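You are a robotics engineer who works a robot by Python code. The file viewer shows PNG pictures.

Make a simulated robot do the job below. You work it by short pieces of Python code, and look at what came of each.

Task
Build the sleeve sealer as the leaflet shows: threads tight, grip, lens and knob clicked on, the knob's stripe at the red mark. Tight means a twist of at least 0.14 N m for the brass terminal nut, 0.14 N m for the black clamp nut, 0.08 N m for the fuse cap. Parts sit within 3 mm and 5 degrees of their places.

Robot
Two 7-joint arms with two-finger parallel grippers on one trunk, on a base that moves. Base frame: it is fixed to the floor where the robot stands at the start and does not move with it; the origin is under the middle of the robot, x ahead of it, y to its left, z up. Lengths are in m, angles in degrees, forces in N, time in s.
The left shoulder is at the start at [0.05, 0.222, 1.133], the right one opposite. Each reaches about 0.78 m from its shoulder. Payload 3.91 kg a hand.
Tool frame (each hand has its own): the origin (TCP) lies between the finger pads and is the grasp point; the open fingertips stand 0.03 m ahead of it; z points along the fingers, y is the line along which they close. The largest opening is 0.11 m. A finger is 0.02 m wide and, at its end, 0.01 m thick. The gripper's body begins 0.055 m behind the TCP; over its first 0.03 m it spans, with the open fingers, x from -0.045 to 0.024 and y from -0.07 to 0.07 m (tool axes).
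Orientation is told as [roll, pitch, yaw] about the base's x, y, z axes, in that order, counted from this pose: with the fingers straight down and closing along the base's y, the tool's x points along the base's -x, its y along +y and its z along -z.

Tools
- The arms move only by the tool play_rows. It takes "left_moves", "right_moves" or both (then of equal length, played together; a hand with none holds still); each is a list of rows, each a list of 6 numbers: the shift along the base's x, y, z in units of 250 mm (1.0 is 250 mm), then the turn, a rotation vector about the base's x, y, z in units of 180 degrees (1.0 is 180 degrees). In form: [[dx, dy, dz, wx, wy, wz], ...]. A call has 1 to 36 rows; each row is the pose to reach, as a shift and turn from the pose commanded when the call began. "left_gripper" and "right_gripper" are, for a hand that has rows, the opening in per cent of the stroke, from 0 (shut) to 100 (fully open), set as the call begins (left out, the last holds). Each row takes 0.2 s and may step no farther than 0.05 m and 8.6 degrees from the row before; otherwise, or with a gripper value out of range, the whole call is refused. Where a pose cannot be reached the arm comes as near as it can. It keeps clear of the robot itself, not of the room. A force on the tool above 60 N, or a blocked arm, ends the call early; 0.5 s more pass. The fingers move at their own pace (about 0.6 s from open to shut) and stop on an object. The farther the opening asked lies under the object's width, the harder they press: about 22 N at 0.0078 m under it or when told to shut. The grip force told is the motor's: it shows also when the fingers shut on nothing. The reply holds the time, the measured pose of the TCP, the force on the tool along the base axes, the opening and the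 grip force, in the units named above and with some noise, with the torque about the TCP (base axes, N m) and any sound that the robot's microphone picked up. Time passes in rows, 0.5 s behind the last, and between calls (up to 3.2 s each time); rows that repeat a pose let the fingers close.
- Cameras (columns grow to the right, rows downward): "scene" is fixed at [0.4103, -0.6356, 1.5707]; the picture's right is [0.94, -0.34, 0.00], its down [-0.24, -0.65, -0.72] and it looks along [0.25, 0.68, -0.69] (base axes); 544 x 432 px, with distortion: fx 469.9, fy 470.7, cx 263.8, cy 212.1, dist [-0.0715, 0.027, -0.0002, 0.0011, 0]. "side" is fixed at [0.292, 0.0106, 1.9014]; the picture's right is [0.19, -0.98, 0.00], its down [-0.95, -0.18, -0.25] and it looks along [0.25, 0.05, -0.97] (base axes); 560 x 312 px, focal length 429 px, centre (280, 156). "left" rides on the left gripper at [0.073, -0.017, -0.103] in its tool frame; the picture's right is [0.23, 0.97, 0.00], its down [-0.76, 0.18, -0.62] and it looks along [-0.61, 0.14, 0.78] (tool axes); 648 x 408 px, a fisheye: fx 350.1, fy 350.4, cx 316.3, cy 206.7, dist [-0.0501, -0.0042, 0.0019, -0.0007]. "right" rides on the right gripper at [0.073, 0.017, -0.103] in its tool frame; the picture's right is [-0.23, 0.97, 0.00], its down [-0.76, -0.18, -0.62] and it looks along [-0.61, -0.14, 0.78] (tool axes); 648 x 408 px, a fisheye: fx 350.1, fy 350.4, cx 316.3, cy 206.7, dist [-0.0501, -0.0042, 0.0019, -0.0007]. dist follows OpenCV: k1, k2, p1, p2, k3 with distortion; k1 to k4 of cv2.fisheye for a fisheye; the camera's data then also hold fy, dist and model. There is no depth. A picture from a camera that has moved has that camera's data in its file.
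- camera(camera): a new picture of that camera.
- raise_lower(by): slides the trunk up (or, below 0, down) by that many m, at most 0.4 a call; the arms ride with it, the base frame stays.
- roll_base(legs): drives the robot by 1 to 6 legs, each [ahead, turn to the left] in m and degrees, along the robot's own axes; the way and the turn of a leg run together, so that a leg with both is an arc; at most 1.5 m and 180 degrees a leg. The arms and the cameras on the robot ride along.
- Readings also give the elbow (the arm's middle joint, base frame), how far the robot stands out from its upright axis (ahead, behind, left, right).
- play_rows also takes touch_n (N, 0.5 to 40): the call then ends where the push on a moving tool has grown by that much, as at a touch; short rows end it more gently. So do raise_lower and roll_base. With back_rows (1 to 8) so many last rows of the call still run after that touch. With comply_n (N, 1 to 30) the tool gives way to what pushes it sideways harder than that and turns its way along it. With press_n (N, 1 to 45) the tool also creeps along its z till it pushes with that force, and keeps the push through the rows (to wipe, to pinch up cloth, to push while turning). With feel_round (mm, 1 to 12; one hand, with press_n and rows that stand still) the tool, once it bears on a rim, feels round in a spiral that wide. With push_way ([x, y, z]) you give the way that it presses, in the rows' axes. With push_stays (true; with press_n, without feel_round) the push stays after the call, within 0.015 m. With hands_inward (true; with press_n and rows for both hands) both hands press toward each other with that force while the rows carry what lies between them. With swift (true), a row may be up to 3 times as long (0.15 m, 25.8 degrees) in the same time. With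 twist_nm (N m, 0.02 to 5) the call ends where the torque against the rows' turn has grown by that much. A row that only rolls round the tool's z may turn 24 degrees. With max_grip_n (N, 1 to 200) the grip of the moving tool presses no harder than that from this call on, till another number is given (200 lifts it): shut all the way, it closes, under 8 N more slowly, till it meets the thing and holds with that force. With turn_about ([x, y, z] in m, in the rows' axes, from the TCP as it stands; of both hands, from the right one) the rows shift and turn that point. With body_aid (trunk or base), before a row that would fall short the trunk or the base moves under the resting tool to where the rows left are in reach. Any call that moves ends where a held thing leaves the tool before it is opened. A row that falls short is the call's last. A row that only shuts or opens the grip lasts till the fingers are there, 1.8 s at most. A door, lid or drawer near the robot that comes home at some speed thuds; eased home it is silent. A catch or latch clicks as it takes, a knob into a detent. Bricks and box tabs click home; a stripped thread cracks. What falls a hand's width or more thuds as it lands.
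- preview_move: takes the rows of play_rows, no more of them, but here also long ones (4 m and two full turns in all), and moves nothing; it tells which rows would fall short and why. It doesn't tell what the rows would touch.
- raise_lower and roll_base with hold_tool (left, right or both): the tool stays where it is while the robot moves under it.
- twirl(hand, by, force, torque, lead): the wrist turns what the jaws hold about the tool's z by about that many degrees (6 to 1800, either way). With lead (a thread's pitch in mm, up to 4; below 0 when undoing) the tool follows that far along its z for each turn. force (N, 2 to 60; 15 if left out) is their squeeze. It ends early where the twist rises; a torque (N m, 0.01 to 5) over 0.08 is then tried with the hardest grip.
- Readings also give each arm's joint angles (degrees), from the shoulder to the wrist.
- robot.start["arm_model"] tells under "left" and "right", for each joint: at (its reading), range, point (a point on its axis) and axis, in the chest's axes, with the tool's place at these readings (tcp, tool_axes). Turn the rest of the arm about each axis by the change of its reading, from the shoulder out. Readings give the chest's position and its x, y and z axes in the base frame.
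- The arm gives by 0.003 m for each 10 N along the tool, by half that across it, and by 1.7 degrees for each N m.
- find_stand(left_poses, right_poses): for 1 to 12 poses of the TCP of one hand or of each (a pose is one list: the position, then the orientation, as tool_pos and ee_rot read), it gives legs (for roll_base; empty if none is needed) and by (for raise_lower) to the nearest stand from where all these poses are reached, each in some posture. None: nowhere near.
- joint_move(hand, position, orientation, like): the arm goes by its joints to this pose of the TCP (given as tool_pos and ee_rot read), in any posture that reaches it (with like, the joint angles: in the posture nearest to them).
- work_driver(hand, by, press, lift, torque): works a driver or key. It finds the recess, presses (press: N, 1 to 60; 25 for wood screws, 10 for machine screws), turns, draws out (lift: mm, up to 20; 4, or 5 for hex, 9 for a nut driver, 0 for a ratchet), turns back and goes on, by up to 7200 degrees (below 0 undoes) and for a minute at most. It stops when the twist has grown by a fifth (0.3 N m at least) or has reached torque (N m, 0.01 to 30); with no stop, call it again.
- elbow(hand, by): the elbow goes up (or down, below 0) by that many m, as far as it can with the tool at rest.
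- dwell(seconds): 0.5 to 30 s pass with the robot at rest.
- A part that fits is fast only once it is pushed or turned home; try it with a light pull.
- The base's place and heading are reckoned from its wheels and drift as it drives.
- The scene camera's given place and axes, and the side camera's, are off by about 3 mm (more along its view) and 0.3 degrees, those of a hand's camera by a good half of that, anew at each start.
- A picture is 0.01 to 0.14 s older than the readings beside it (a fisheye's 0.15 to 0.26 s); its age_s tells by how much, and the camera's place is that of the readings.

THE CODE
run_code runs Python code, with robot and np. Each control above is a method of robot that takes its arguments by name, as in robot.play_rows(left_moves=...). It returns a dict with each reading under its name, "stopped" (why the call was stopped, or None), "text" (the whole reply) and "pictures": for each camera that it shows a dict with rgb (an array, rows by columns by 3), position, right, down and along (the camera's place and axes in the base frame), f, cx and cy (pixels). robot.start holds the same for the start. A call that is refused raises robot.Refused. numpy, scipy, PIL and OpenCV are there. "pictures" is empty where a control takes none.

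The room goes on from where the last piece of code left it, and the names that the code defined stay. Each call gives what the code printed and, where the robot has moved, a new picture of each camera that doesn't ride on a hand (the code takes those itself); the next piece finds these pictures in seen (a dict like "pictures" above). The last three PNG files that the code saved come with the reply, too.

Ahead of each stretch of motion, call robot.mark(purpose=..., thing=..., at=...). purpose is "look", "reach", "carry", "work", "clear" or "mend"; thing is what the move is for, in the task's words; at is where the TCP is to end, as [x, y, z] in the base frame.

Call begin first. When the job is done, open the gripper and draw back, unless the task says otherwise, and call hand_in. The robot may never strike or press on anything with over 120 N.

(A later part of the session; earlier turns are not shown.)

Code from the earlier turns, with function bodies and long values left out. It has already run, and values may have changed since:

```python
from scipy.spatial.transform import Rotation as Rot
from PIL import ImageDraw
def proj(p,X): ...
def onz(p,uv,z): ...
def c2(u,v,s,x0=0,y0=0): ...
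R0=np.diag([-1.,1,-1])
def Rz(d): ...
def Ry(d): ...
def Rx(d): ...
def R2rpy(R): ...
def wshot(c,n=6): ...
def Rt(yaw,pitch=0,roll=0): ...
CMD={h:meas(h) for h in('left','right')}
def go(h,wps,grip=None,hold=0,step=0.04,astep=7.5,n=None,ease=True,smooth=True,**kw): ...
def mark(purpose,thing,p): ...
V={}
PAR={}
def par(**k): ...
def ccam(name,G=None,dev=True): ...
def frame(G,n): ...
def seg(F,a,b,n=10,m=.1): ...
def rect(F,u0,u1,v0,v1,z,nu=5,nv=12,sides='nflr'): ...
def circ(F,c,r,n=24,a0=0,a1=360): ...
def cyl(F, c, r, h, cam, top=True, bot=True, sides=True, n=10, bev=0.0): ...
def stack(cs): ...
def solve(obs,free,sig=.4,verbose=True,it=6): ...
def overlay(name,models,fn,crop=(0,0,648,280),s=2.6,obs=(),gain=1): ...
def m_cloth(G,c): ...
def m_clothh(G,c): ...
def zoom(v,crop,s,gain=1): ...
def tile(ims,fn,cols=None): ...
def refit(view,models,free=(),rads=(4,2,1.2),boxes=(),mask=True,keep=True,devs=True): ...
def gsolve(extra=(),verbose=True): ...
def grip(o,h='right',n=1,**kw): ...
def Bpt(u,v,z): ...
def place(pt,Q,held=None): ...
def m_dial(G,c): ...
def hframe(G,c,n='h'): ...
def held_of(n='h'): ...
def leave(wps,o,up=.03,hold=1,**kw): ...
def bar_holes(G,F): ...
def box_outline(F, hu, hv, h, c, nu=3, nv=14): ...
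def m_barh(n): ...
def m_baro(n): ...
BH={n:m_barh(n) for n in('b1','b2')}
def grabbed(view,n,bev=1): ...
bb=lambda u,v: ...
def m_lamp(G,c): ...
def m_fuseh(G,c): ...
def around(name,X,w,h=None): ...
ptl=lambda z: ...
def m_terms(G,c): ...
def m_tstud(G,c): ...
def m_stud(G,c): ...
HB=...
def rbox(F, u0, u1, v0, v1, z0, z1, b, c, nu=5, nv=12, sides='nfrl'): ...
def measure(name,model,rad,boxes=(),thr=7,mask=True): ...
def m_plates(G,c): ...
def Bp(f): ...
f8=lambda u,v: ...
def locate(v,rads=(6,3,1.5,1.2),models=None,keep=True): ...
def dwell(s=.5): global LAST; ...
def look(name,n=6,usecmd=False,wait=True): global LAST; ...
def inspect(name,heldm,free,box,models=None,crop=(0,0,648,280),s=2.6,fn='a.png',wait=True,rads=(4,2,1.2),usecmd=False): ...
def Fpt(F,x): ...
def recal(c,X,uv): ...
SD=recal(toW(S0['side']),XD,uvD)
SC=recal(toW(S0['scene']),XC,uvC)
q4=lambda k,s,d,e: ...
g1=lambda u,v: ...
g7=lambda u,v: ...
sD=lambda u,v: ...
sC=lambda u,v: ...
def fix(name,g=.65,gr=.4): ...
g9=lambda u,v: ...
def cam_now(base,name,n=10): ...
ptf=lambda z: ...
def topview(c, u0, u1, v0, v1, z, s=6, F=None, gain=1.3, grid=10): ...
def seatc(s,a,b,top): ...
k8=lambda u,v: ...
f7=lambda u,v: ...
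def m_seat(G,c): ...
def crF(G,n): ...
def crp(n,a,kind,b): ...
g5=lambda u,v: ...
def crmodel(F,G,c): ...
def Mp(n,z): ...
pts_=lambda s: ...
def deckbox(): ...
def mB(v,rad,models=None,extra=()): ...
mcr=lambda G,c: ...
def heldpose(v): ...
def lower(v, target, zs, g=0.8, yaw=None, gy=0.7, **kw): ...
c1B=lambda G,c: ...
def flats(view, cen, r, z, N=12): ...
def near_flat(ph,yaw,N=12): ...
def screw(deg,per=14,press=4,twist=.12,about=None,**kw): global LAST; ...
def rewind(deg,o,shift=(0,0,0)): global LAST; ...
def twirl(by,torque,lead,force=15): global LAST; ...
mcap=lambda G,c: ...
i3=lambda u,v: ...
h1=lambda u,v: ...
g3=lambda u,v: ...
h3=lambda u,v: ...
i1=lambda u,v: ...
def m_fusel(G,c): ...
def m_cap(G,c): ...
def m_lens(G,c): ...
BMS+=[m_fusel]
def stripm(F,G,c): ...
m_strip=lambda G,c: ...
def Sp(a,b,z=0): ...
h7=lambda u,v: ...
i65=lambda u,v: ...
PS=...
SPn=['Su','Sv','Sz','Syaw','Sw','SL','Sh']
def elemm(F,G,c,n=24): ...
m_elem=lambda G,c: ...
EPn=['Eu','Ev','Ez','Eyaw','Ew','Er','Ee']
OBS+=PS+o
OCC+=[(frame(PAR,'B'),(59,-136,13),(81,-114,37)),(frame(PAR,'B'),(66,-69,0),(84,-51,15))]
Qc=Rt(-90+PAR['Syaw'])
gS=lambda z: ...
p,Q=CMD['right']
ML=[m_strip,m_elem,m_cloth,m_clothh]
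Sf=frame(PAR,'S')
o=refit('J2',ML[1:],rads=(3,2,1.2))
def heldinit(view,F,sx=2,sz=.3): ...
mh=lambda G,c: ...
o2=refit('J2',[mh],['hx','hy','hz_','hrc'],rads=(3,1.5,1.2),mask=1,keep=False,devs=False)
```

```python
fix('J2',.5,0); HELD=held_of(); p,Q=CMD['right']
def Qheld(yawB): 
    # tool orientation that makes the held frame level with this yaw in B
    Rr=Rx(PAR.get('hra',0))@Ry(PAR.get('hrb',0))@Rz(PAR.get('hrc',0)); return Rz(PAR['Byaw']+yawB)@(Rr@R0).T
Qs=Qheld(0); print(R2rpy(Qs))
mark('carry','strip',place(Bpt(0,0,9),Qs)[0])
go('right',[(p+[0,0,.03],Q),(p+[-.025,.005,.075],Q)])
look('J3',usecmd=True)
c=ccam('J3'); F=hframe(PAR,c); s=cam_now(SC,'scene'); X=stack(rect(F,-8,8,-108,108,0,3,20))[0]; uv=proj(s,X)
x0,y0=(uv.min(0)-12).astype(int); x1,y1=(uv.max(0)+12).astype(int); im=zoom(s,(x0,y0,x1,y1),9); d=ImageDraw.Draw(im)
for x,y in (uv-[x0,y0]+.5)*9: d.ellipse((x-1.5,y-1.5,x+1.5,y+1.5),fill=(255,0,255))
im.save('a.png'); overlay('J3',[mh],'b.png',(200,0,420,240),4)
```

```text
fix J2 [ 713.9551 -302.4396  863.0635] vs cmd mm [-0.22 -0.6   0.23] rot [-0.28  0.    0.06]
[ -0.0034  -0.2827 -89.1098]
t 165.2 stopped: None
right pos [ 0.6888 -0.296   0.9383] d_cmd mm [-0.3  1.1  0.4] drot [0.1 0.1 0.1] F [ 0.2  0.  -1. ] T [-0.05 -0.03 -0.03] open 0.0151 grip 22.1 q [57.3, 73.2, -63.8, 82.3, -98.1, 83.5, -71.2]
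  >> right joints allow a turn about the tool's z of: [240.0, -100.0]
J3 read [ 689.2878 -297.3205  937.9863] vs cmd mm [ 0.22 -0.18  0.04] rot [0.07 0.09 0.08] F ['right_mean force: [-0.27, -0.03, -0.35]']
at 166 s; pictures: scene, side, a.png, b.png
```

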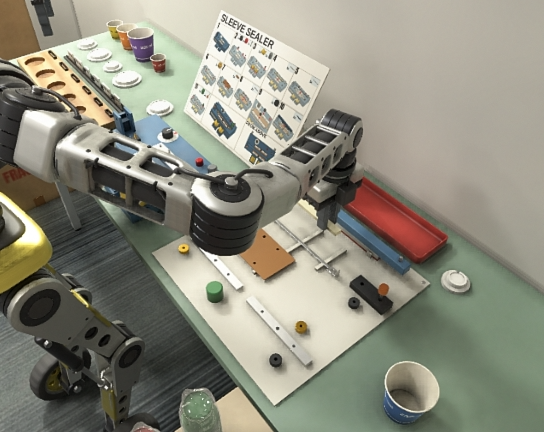

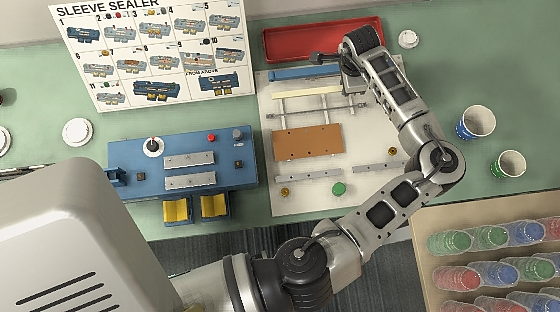

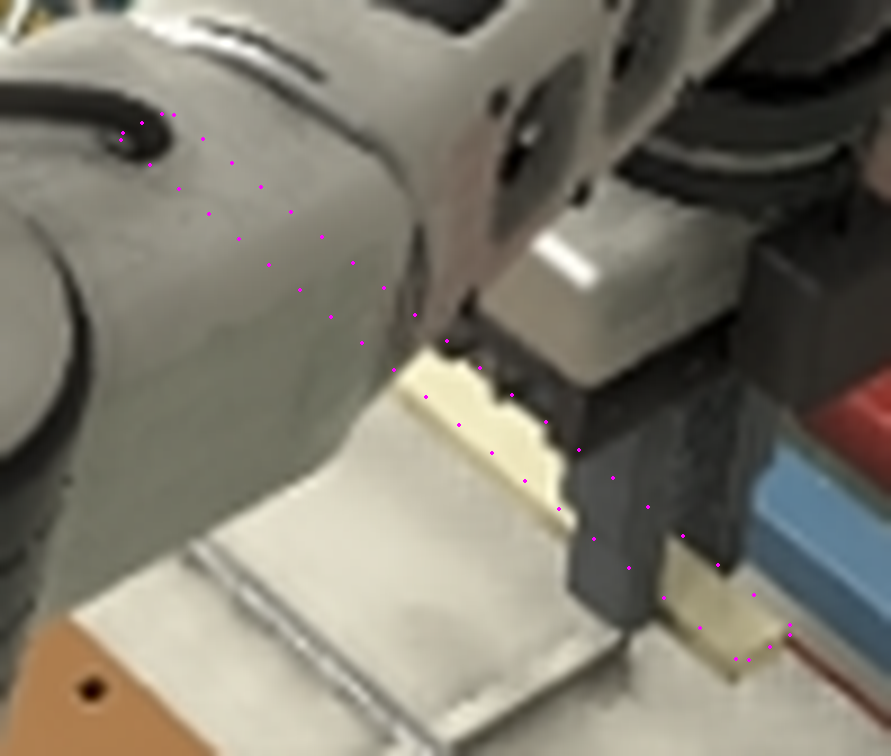

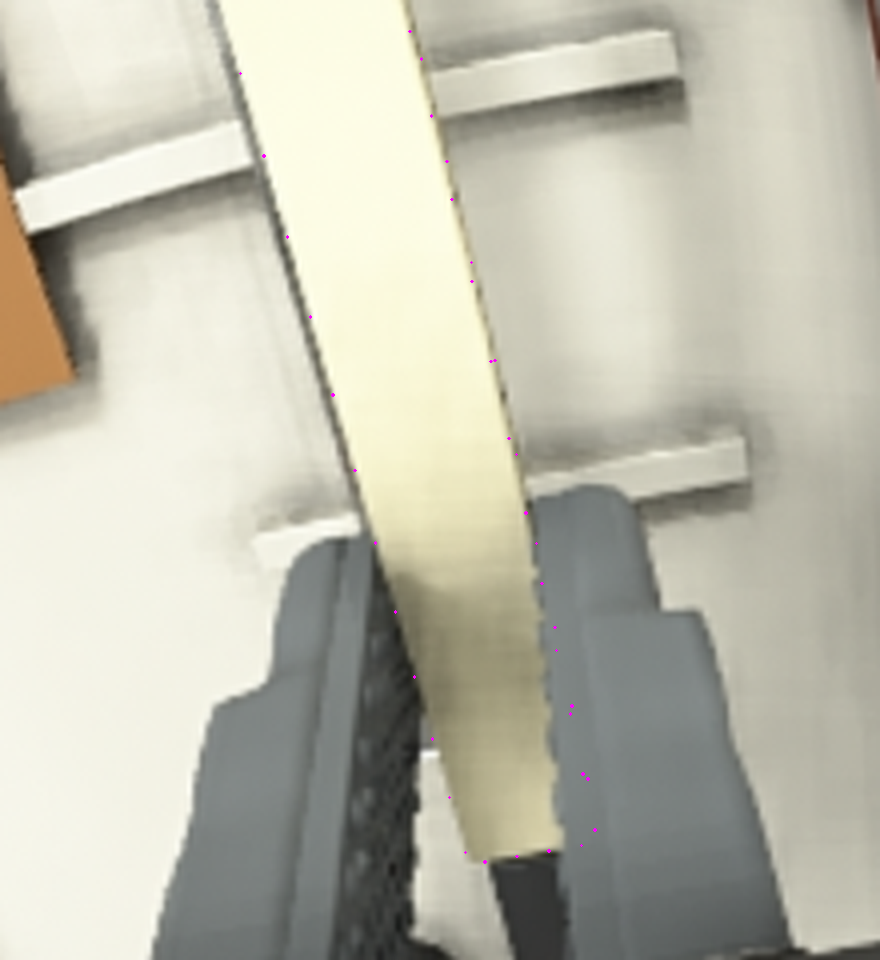

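```python
go('right',[((0.60,-0.17,0.968),Qs),place(Bpt(3,-12,62),Qs),place(Bpt(0,0,42),Qs),place(Bpt(0,0,21.5),Qs)])
BMS2=[m_plates,m_terms,m_tstud,m_stud,m_fusel,m_cap,m_lens]
OCC0=list(OCC); OCC=OCC0[:3]
inspect('J4',[mh],['hx','hy','hz_','hrc'],((-35,-9,23),(183,10,32)),models=BMS2,usecmd=True); print(heldpose('J4'))
```

```text
t 168.7 stopped: None
right pos [0.534  0.0336 0.9259] d_cmd mm [1.4 2.5 1.2] drot [0.28 0.2  0.01] F [ 0.4  0.2 -0.3] T [-0.05  0.01  0.01] open 0.0151 grip 22.1 q [59.5, 41.3, -75.8, 121.2, -112.7, 95.7, -3.1]
  >> right joints allow a turn about the tool's z of: [180.0, -170.0]
J4 read [533.2748  32.0853 925.2479] vs cmd mm [0.66 0.94 0.53] rot [0.16 0.08 0.08] F ['right_mean force: [-0.07, -0.16, -0.75]']
J4 dev [-0.4, -0.55, -0.12, 0.18, -0.01, -0.1] n 109 med 0.25
hx=74.20(0.29) hy=0.54(0.09) hz_=23.61(0.28) hrc=-89.53(0.10)
J4:17/0.20
held in B [ 0.26  0.57 22.43] tcp in B [  0.36 -73.66  45.96]
(array([ 0.26,  0.57, 22.43]), array([ 0.35,  0.07, -0.  ]))
at 169 s; pictures: scene, side, a.png
```

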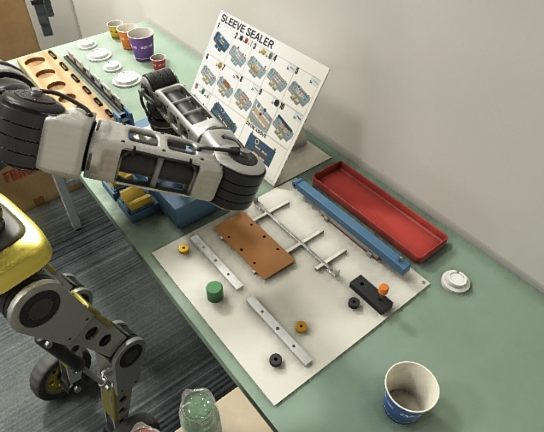

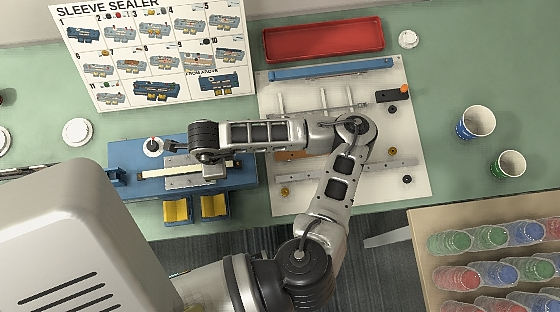

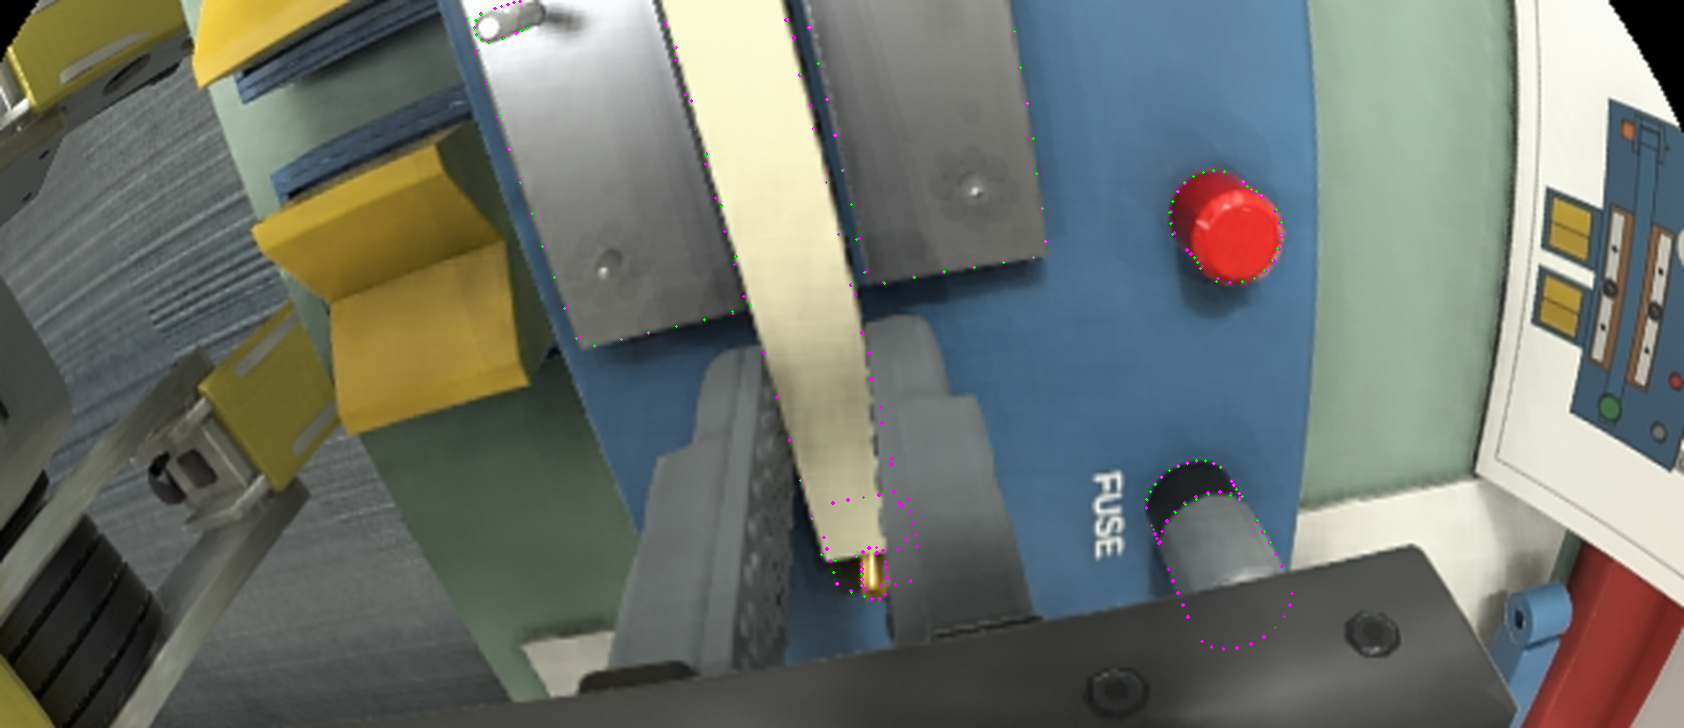

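```python
r=lower('J4',(0,-.1),[20.5,17.5,15,12.5,10,8,6.5],touch_n=2.5)
```

```text
shift [-0.21 -0.53]
t 171.3 stopped: stopped in row 7 (right hand): the force on the tool changed by as much as was asked; the commanded pose now lies on the row's line, as far along as the tool got
right pos [0.5333 0.0309 0.9113] d_cmd mm [0.9 0.3 2.5] drot [0.28 0.   0.11] F [-0.1  0.6  0.4] T [-0.09  0.02  0.02] open 0.0151 grip 22.2 q [58.0, 41.5, -76.9, 120.4, -114.6, 94.1, -3.8]
  >> right joints allow a turn about the tool's z of: [190.0, -170.0]
  >> stopped in row 7 (right hand): the force on the tool changed by as much as was asked; the commanded pose now lies on the row's line, as far along as the tool got
   synced [0.533  0.0304 0.9114]
held (by readings) in B [ 0.15 -0.61  8.54]
at 171 s; pictures: scene, side
```

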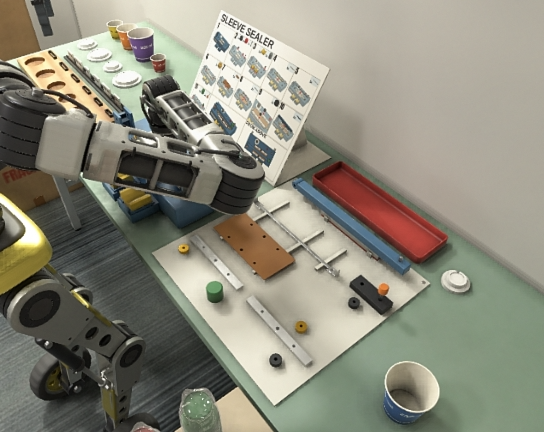

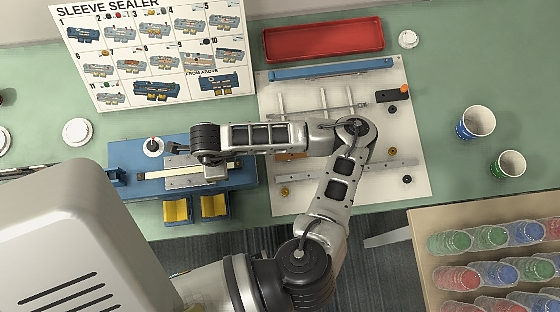

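```python
print('rail',onz(ccam('J1'),c2(610,112,2.6),.8313),onz(ccam('J1'),c2(620,145,2.6),.8313))
Ef=frame(PAR,'E'); Qc=Rt(-90+PAR['Eyaw']); gE=lambda z:Fpt(Ef,(0,0,z))
mark('reach','heating element',gE(27))
leave([((0.56,-0.06,0.962),Rt(-90)),(gE(105)+[-.015,.03,0],Qc),(gE(75),Qc),(gE(48),Qc)],.024,up=.04,hold=0)
look('K4',usecmd=True); ML=[m_elem,m_cloth,m_clothh,BH['b1']]; o=refit('K4',ML,rads=(3,2,1.2))
overlay('K4',ML,'a.png',obs=o)
```

```text
rail [ 0.6865 -0.2508  0.8313] [ 0.6865 -0.2575  0.8313]
t 174.6 stopped: None
right pos [ 0.6639 -0.2279  0.8794] d_cmd mm [-2.   0.7 -0.7] drot [-0.1   0.2  -0.24] F [ 0.4 -1.3 -0.4] T [-0.02  0.02 -0.01] open 0.0241 grip 0.2 q [52.5, 69.3, -68.4, 91.6, -103.2, 76.8, -56.9]
  >> right joints allow a turn about the tool's z of: [230.0, -110.0]
K4 read [ 664.7062 -228.2307  879.7531] vs cmd mm [-1.25  0.39 -0.31] rot [-0.12  0.16 -0.12] F ['right_mean force: [-0.06, -0.18, 0.13]']

K4:21/0.66  K4:23/0.08  K4:43/0.19  K4:30/0.17
K4 dev [-0.59, 0.04, -0.24, -0.04, 0.01, -0.05]
at 175 s; pictures: scene, side, a.png
```

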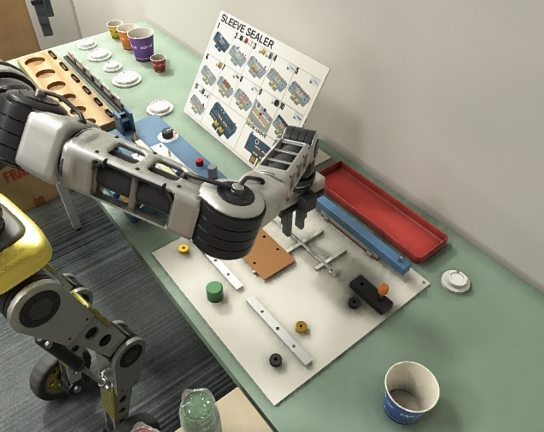

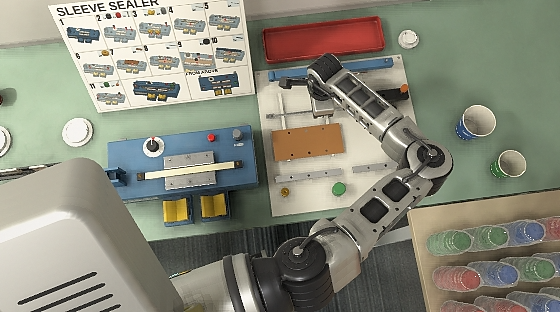

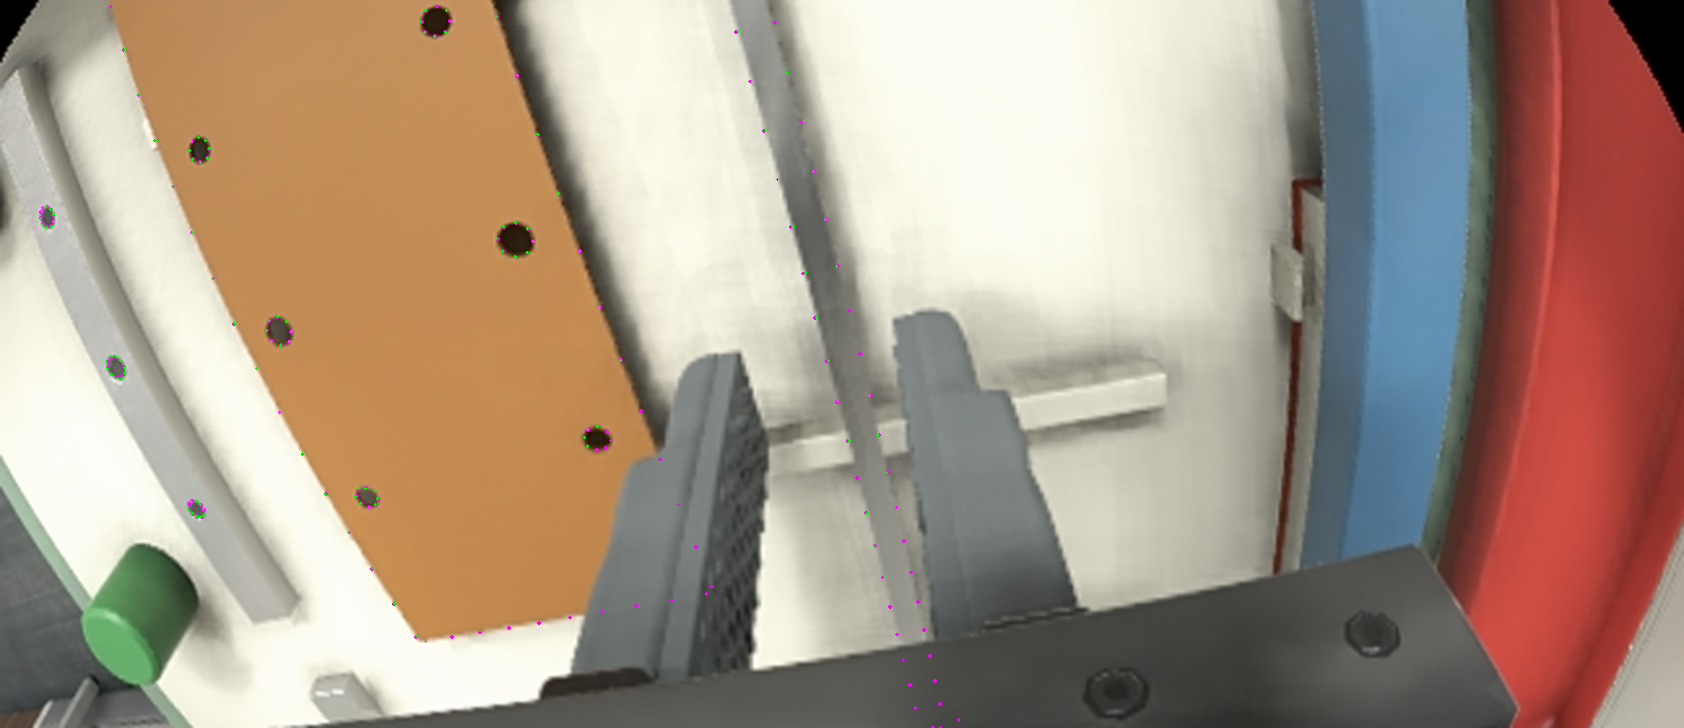

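```python
OBS[:]=[x for x in OBS if not(x['view']=='K4' and x.get('model') is m_elem)]
gsolve(EPn); fix('K4'); Ef=frame(PAR,'E')
go('right',[(gE(26.6),Qc)],grip=.016,step=.01); grip(0,max_grip_n=14)
look('K5',usecmd=True); o=refit('K5',ML[1:],rads=(3,2,1.2))
heldinit('K5',Ef); mh=lambda G,c:elemm(hframe(G,c),G,c,60)
overlay('K5',ML[1:]+[mh],'a.png',obs=o); zoom(V['K5'],(240,0,400,250),4.5).save('b.png')
```

```text
mx=-0.40(0.17) my=-1.42(0.12) mz=-1.88(0.29) ma=-0.01(0.03) mb=-0.09(0.04) mc=-0.18(0.04) Bu=532.05(0.21) Bv=105.22(0.20) Bz=879.16(0.34) Byaw=0.38(0.04) Mz=823.50(0.35) Eu=666.08(0.19) Ev=-228.68(0.21) Ez=831.94(0.34) Eyaw=0.34(0.05) Ew=3.25(0.03) Er=3.31(0.04) Ee=7.06(0.06)
   I5 [-0.94, -0.93, -0.61, 0.01, -0.05, 0.14] med 0.18
   I6 [0.12, 0.08, 0.04, 0.08, 0.07, 0.05] med 0.26
   J1 [0.56, 0.89, -0.79, -0.01, -0.03, 0.1] med 0.16
   J2 [-0.29, 0.18, -0.08, -0.06, -0.01, -0.01] med 0.13
   J4 [-0.35, -0.43, -0.14, 0.06, 0.04, -0.04] med 0.19
   K4 [-0.35, 0.06, -0.02, -0.03, -0.02, -0.04] med 0.12
fix K4 [ 664.3581 -228.1692  879.7305] vs cmd mm [-1.6   0.46 -0.33] rot [-0.14  0.13 -0.16]
t 176.3 stopped: None
right pos [ 0.665  -0.2276  0.8592] d_cmd mm [-1.1  1.1  0.7] drot [-0.1   0.2  -0.24] F [-0.2 -0.3  0.1] T [ 0.    0.   -0.01] open 0.0162 grip 0.2 q [50.7, 67.7, -69.3, 89.0, -104.2, 74.2, -57.6]
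  >> right joints allow a turn about the tool's z of: [230.0, -110.0]
t 177.5 stopped: None
right pos [ 0.665  -0.2275  0.8591] d_cmd mm [-1.1  1.2  0.6] drot [-0.1   0.2  -0.24] F [1.2 0.4 0. ] T [ 0.   -0.02  0.03] open 0.0052 grip 13.9 q [50.7, 67.7, -69.2, 89.0, -104.3, 74.2, -57.6]
  >> left_mean force: [-0.14, 0.11, -0.11]
  >> right_mean force: [-0.05, 0.08, -0.14]
  >> right joints allow a turn about the tool's z of: [230.0, -110.0]
K5 read [ 665.4547 -228.5768  858.589 ] vs cmd mm [-0.63  0.1   0.05] rot [-0.1   0.15 -0.09] F ['right_mean force: [0.32, -0.2, 0.48]']

K5:22/0.07  K5:48/0.20  K5:20/0.17
K5 dev [-0.35, -0.28, -0.68, -0.07, -0.04, -0.03]
expected [ 0.25  1.03 25.97] [ -0.11   0.17 -90.12]
at 178 s; pictures: scene, side, a.png, b.png
```

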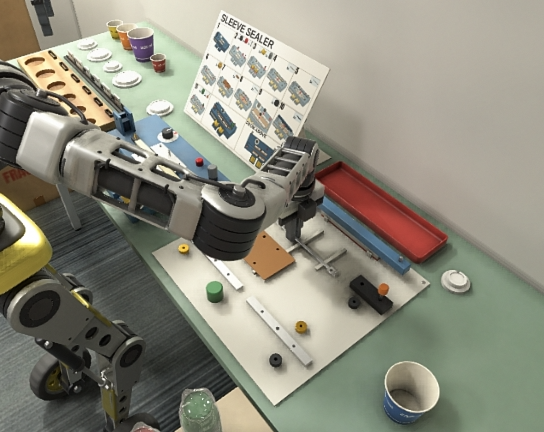

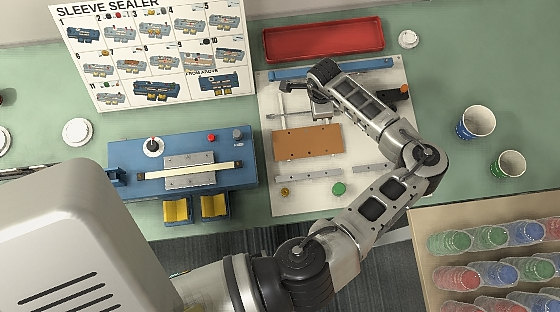

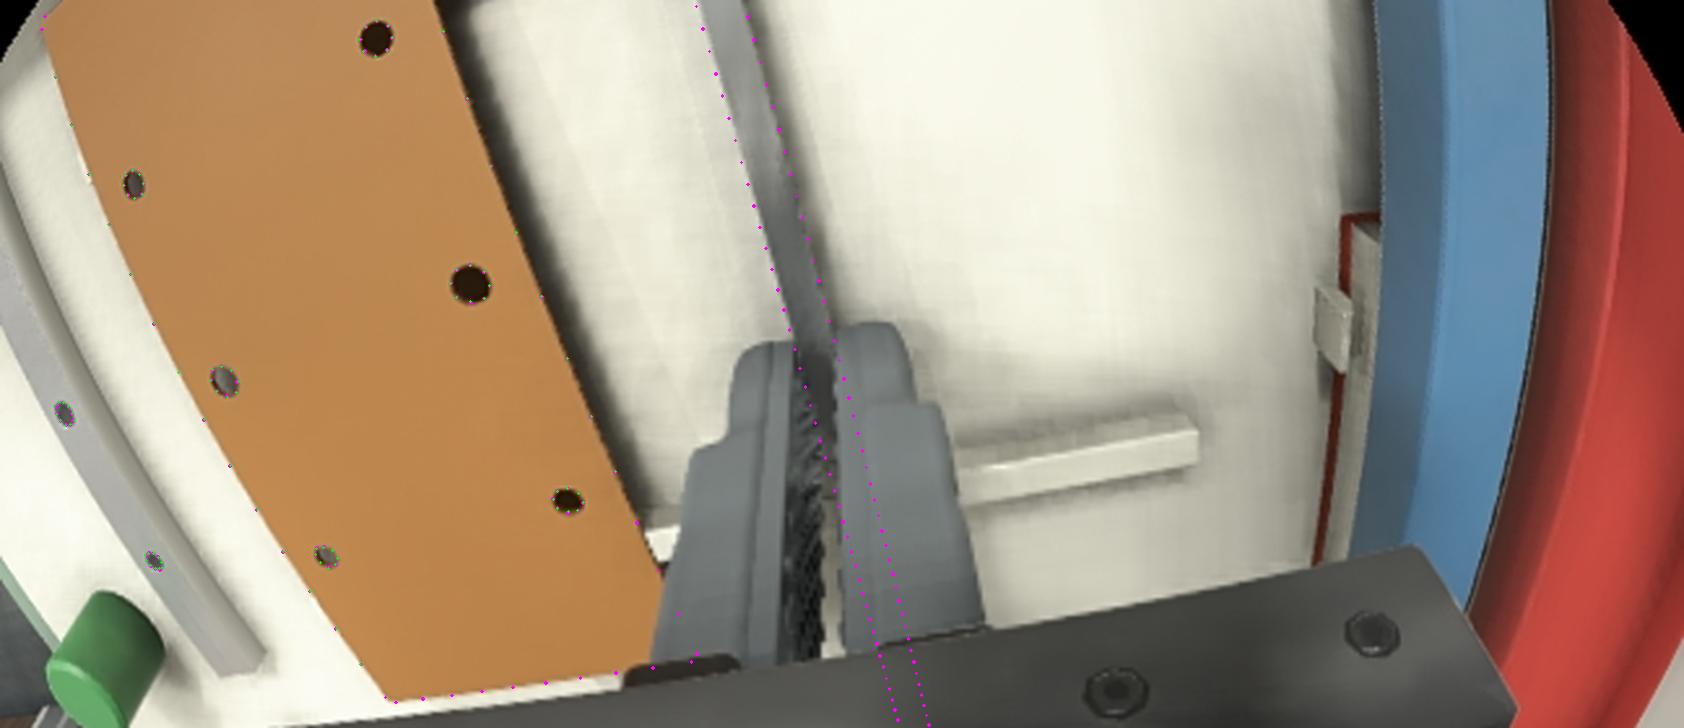

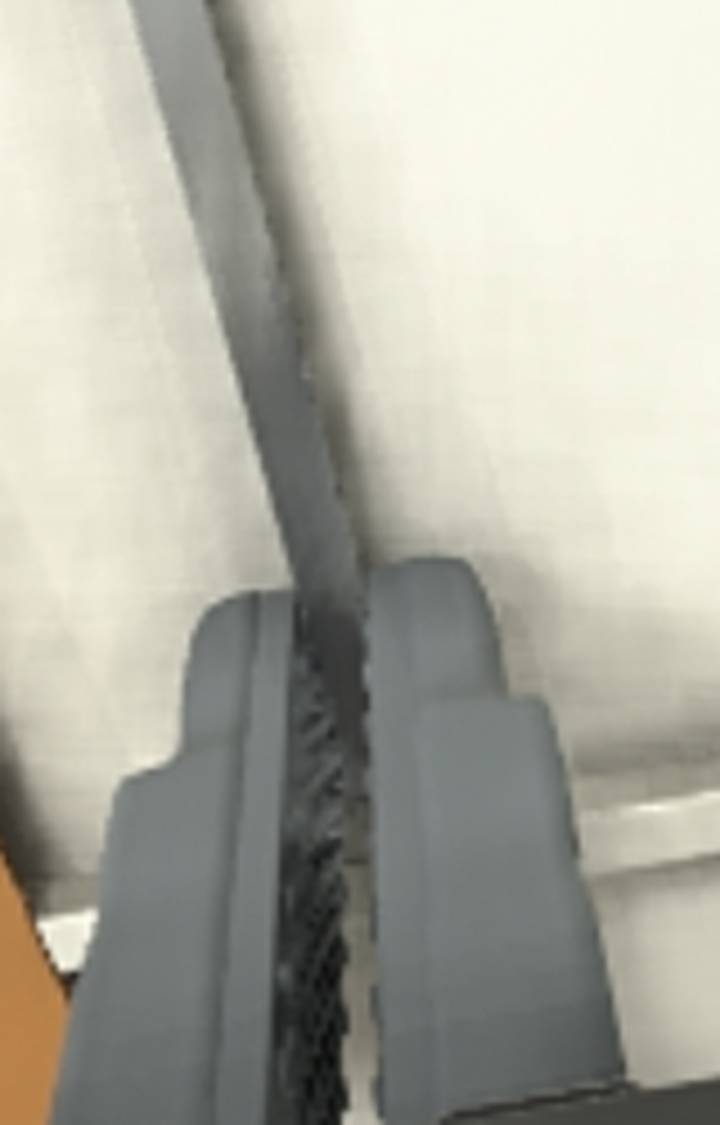

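```python
fix('K5',.5,0); HELD=held_of(); PAR['hrc']=-90; Qs=Qheld(0); p,Q=CMD['right']
mark('carry','heating element',place(Bpt(0,0,15),Qs)[0])
go('right',[(p+[0,0,.03],Q),((0.63,-0.17,0.955),Qs),((0.56,0.0,0.972),Qs),place(Bpt(0,-4,60),Qs),place(Bpt(0,0,44),Qs),place(Bpt(0,0,26),Qs)])
par(Tu=(0,1.5),Tv=(0,1),Tyaw=(0,.6))
def m_stripB(G,c): return rect((Fpt(frame(G,'B'),(G['Tu'],G['Tv'],G['ht']))*1e3,Rz(G['Byaw']+G['Tyaw'])),-G['Sw'],G['Sw'],-G['SL'],G['SL'],0,4,26)
look('K6',usecmd=True); HB['K6']=((-135,-4,25),(135,4,27.5)); o=locate('K6',(4,2,1.2),BMS2+[m_dial])
o2=refit('K6',[mh],['hy','hrc'],rads=(2.5,1.5,1.2),mask=2,keep=False,devs=False); print(heldpose('K6'))
overlay('K6',BMS2+[m_dial,mh,m_stripB],'a.png',obs=o+o2); overlay('K6',[mh],'b.png',(240,0,360,150),8,obs=o2)
L6=wshot('left',8); zoom(L6,(0,0,648,280),2.6).save('c.png')
```

```text
fix K5 [ 665.1008 -228.8541  857.9124] vs cmd mm [-0.98 -0.18 -0.63] rot [-0.17  0.11 -0.12]
t 181.3 stopped: None
right pos [0.5319 0.1057 0.9313] d_cmd mm [-0.2  0.6  0.2] drot [-0.03  0.09 -0.28] F [ 0.6  0.1 -0.1] T [0.02 0.   0.03] open 0.0052 grip 14.2 q [65.9, 26.9, -81.1, 111.9, -110.6, 95.8, 4.1]
  >> right joints allow a turn about the tool's z of: [180.0, -180.0]
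K6 read [531.2796 105.2556 931.4411] vs cmd mm [-0.82  0.21  0.31] rot [-0.03  0.11 -0.11] F ['right_mean force: [-0.14, 0.29, -0.18]']
K6 dev [0.72, -0.17, -0.54, -0.02, -0.03, -0.08] n 86 med 0.25
hy=0.17(0.11) hrc=-90.03(0.14)
K6:27/0.27
(array([ 0.04,  0.01, 25.76]), array([-0.05,  0.08, -0.16]))
at 182 s; pictures: scene, side, a.png, b.png, c.png
```

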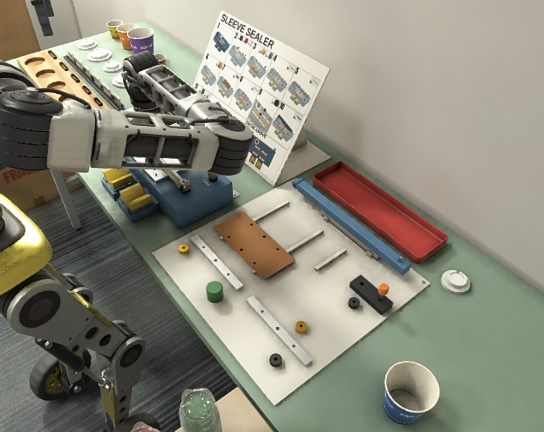

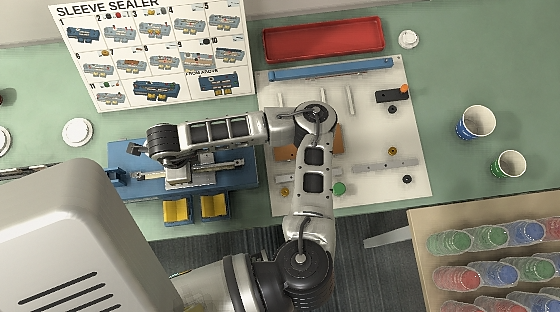

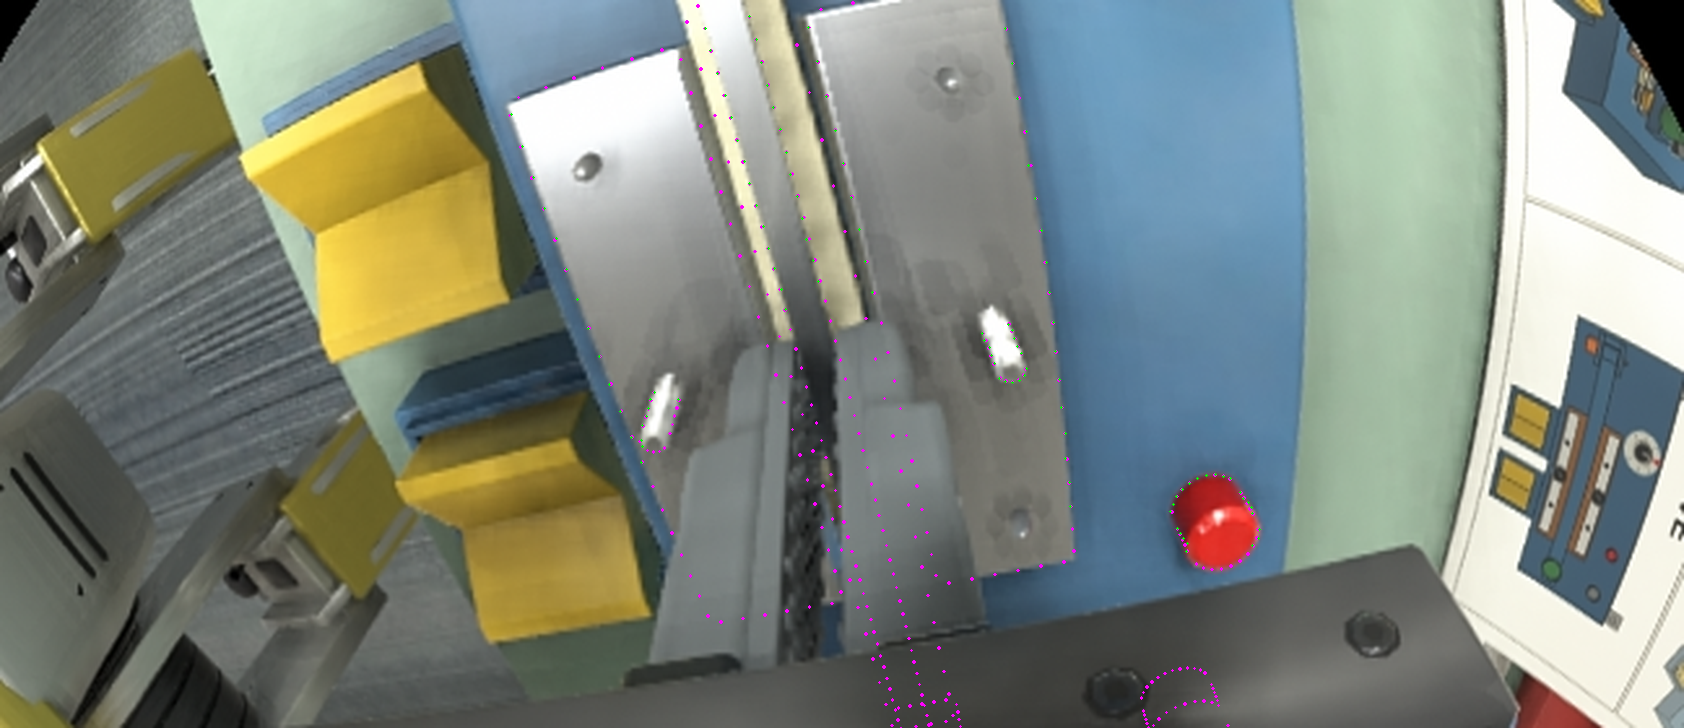

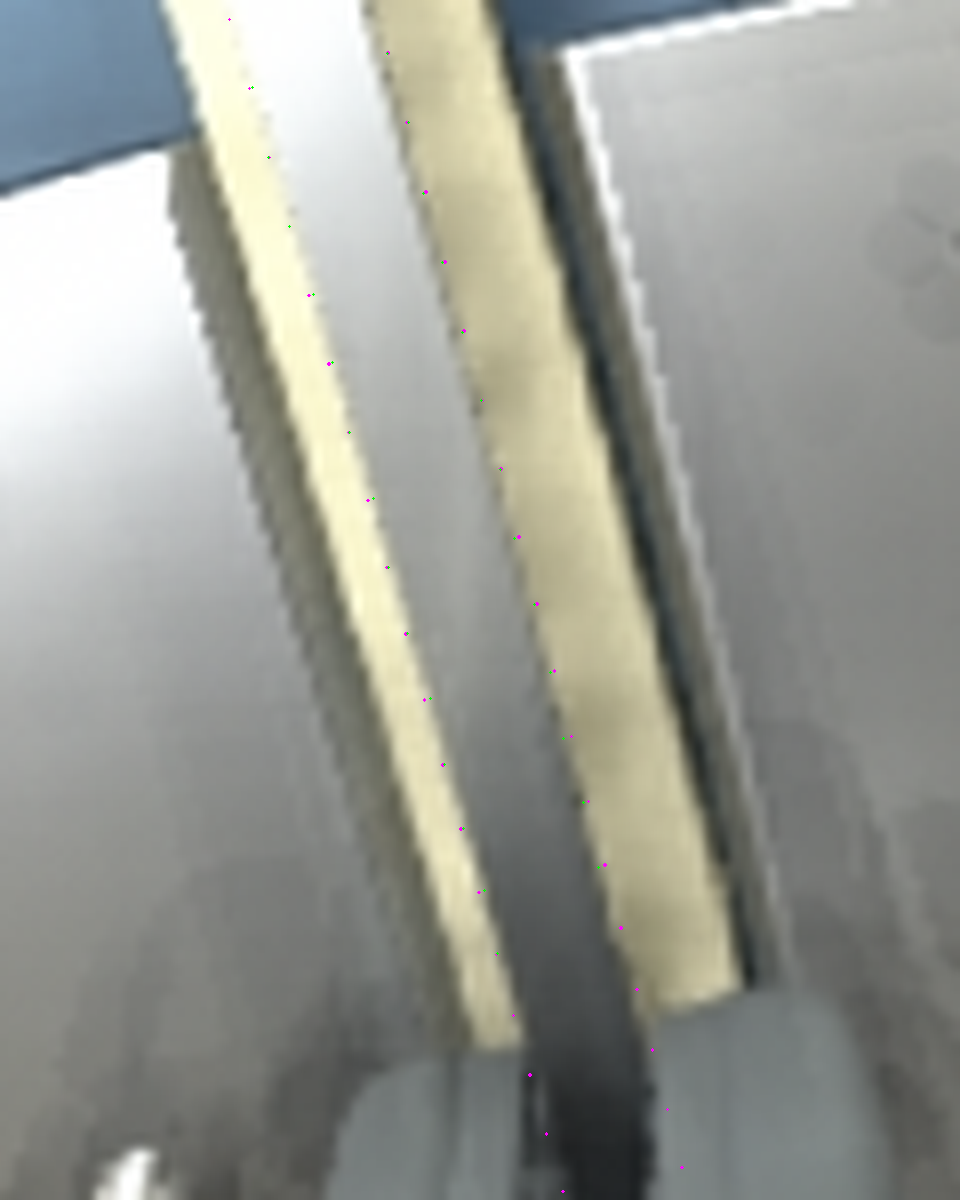

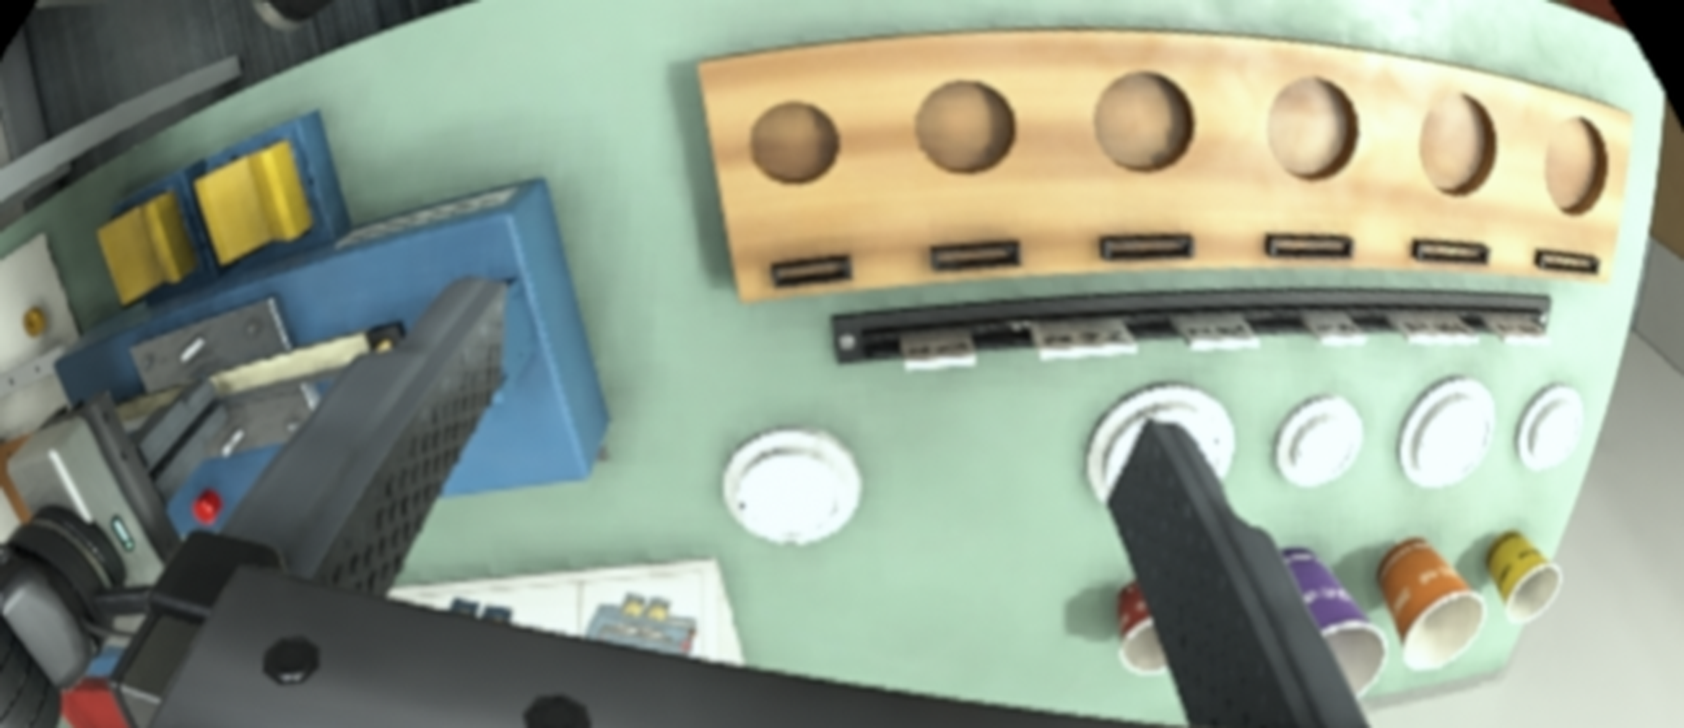

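```python
r=lower('K6',(0,0),[24.5,22.5,20.5,18.5,16.8,15.4],yaw=0,touch_n=1.5)
look('K7',usecmd=True); HB['K7']=HB['K6']; o=locate('K7',(3,2,1.2),BMS2+[m_dial])
o2=refit('K7',[mh],['hy','hrc'],rads=(2.5,1.5,1.2),mask=2,keep=False,devs=False); print(heldpose('K7'))
def marks(c,X,w,s,gain=1.2):
    uv=proj(c,X); u,v=np.round(uv.mean(0)).astype(int); im=zoom(c,(u-w,v-w,u+w,v+w),s,gain); d=ImageDraw.Draw(im)
    for x,y in (uv-[u-w,v-w]+.5)*s: d.ellipse((x-1.5,y-1.5,x+1.5,y+1.5),fill=(255,0,255))
    return im
s=cam_now(SC,'scene'); d_=cam_now(SD,'side'); F=hframe(PAR,ccam('K7'))
ey=lambda b:stack(rect(F,-7,7,b*118-7,b*118+7,0,2,2))[0]
tile([marks(d_,ey(1),12,22),marks(d_,ey(-1),12,22),marks(s,ey(-1),12,22)],'a.png'); overlay('K7',[mh,m_plates],'b.png',(160,0,460,240),4,obs=o2)
```

```text
dyaw 0.11
shift [-0.03 -0.01]
t 183.3 stopped: None
right pos [0.5327 0.1059 0.9218] d_cmd mm [0.6 0.8 1. ] drot [-0.03  0.19 -0.3 ] F [0.5 1.  0.9] T [-0.02  0.01  0.  ] open 0.0052 grip 13.7 q [65.0, 26.9, -81.9, 111.2, -111.8, 94.8, 3.6]
  >> right joints allow a turn about the tool's z of: [180.0, -180.0]
held (by readings) in B [ 0.14 -0.01 15.64]
K7 read [532.4029 105.4138 921.2967] vs cmd mm [0.33 0.38 0.52] rot [-0.02  0.1  -0.19] F ['right_mean force: [-0.37, 0.21, -0.33]']
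K7 dev [0.16, -0.35, -0.16, 0.02, 0.04, -0.1] n 77 med 0.27
hy=0.10(0.11) hrc=-89.81(0.14)
K7:27/0.40
(array([ 0.5 ,  0.02, 16.  ]), array([-0.  ,  0.13, -0.37]))
at 184 s; pictures: scene, side, a.png, b.png
```

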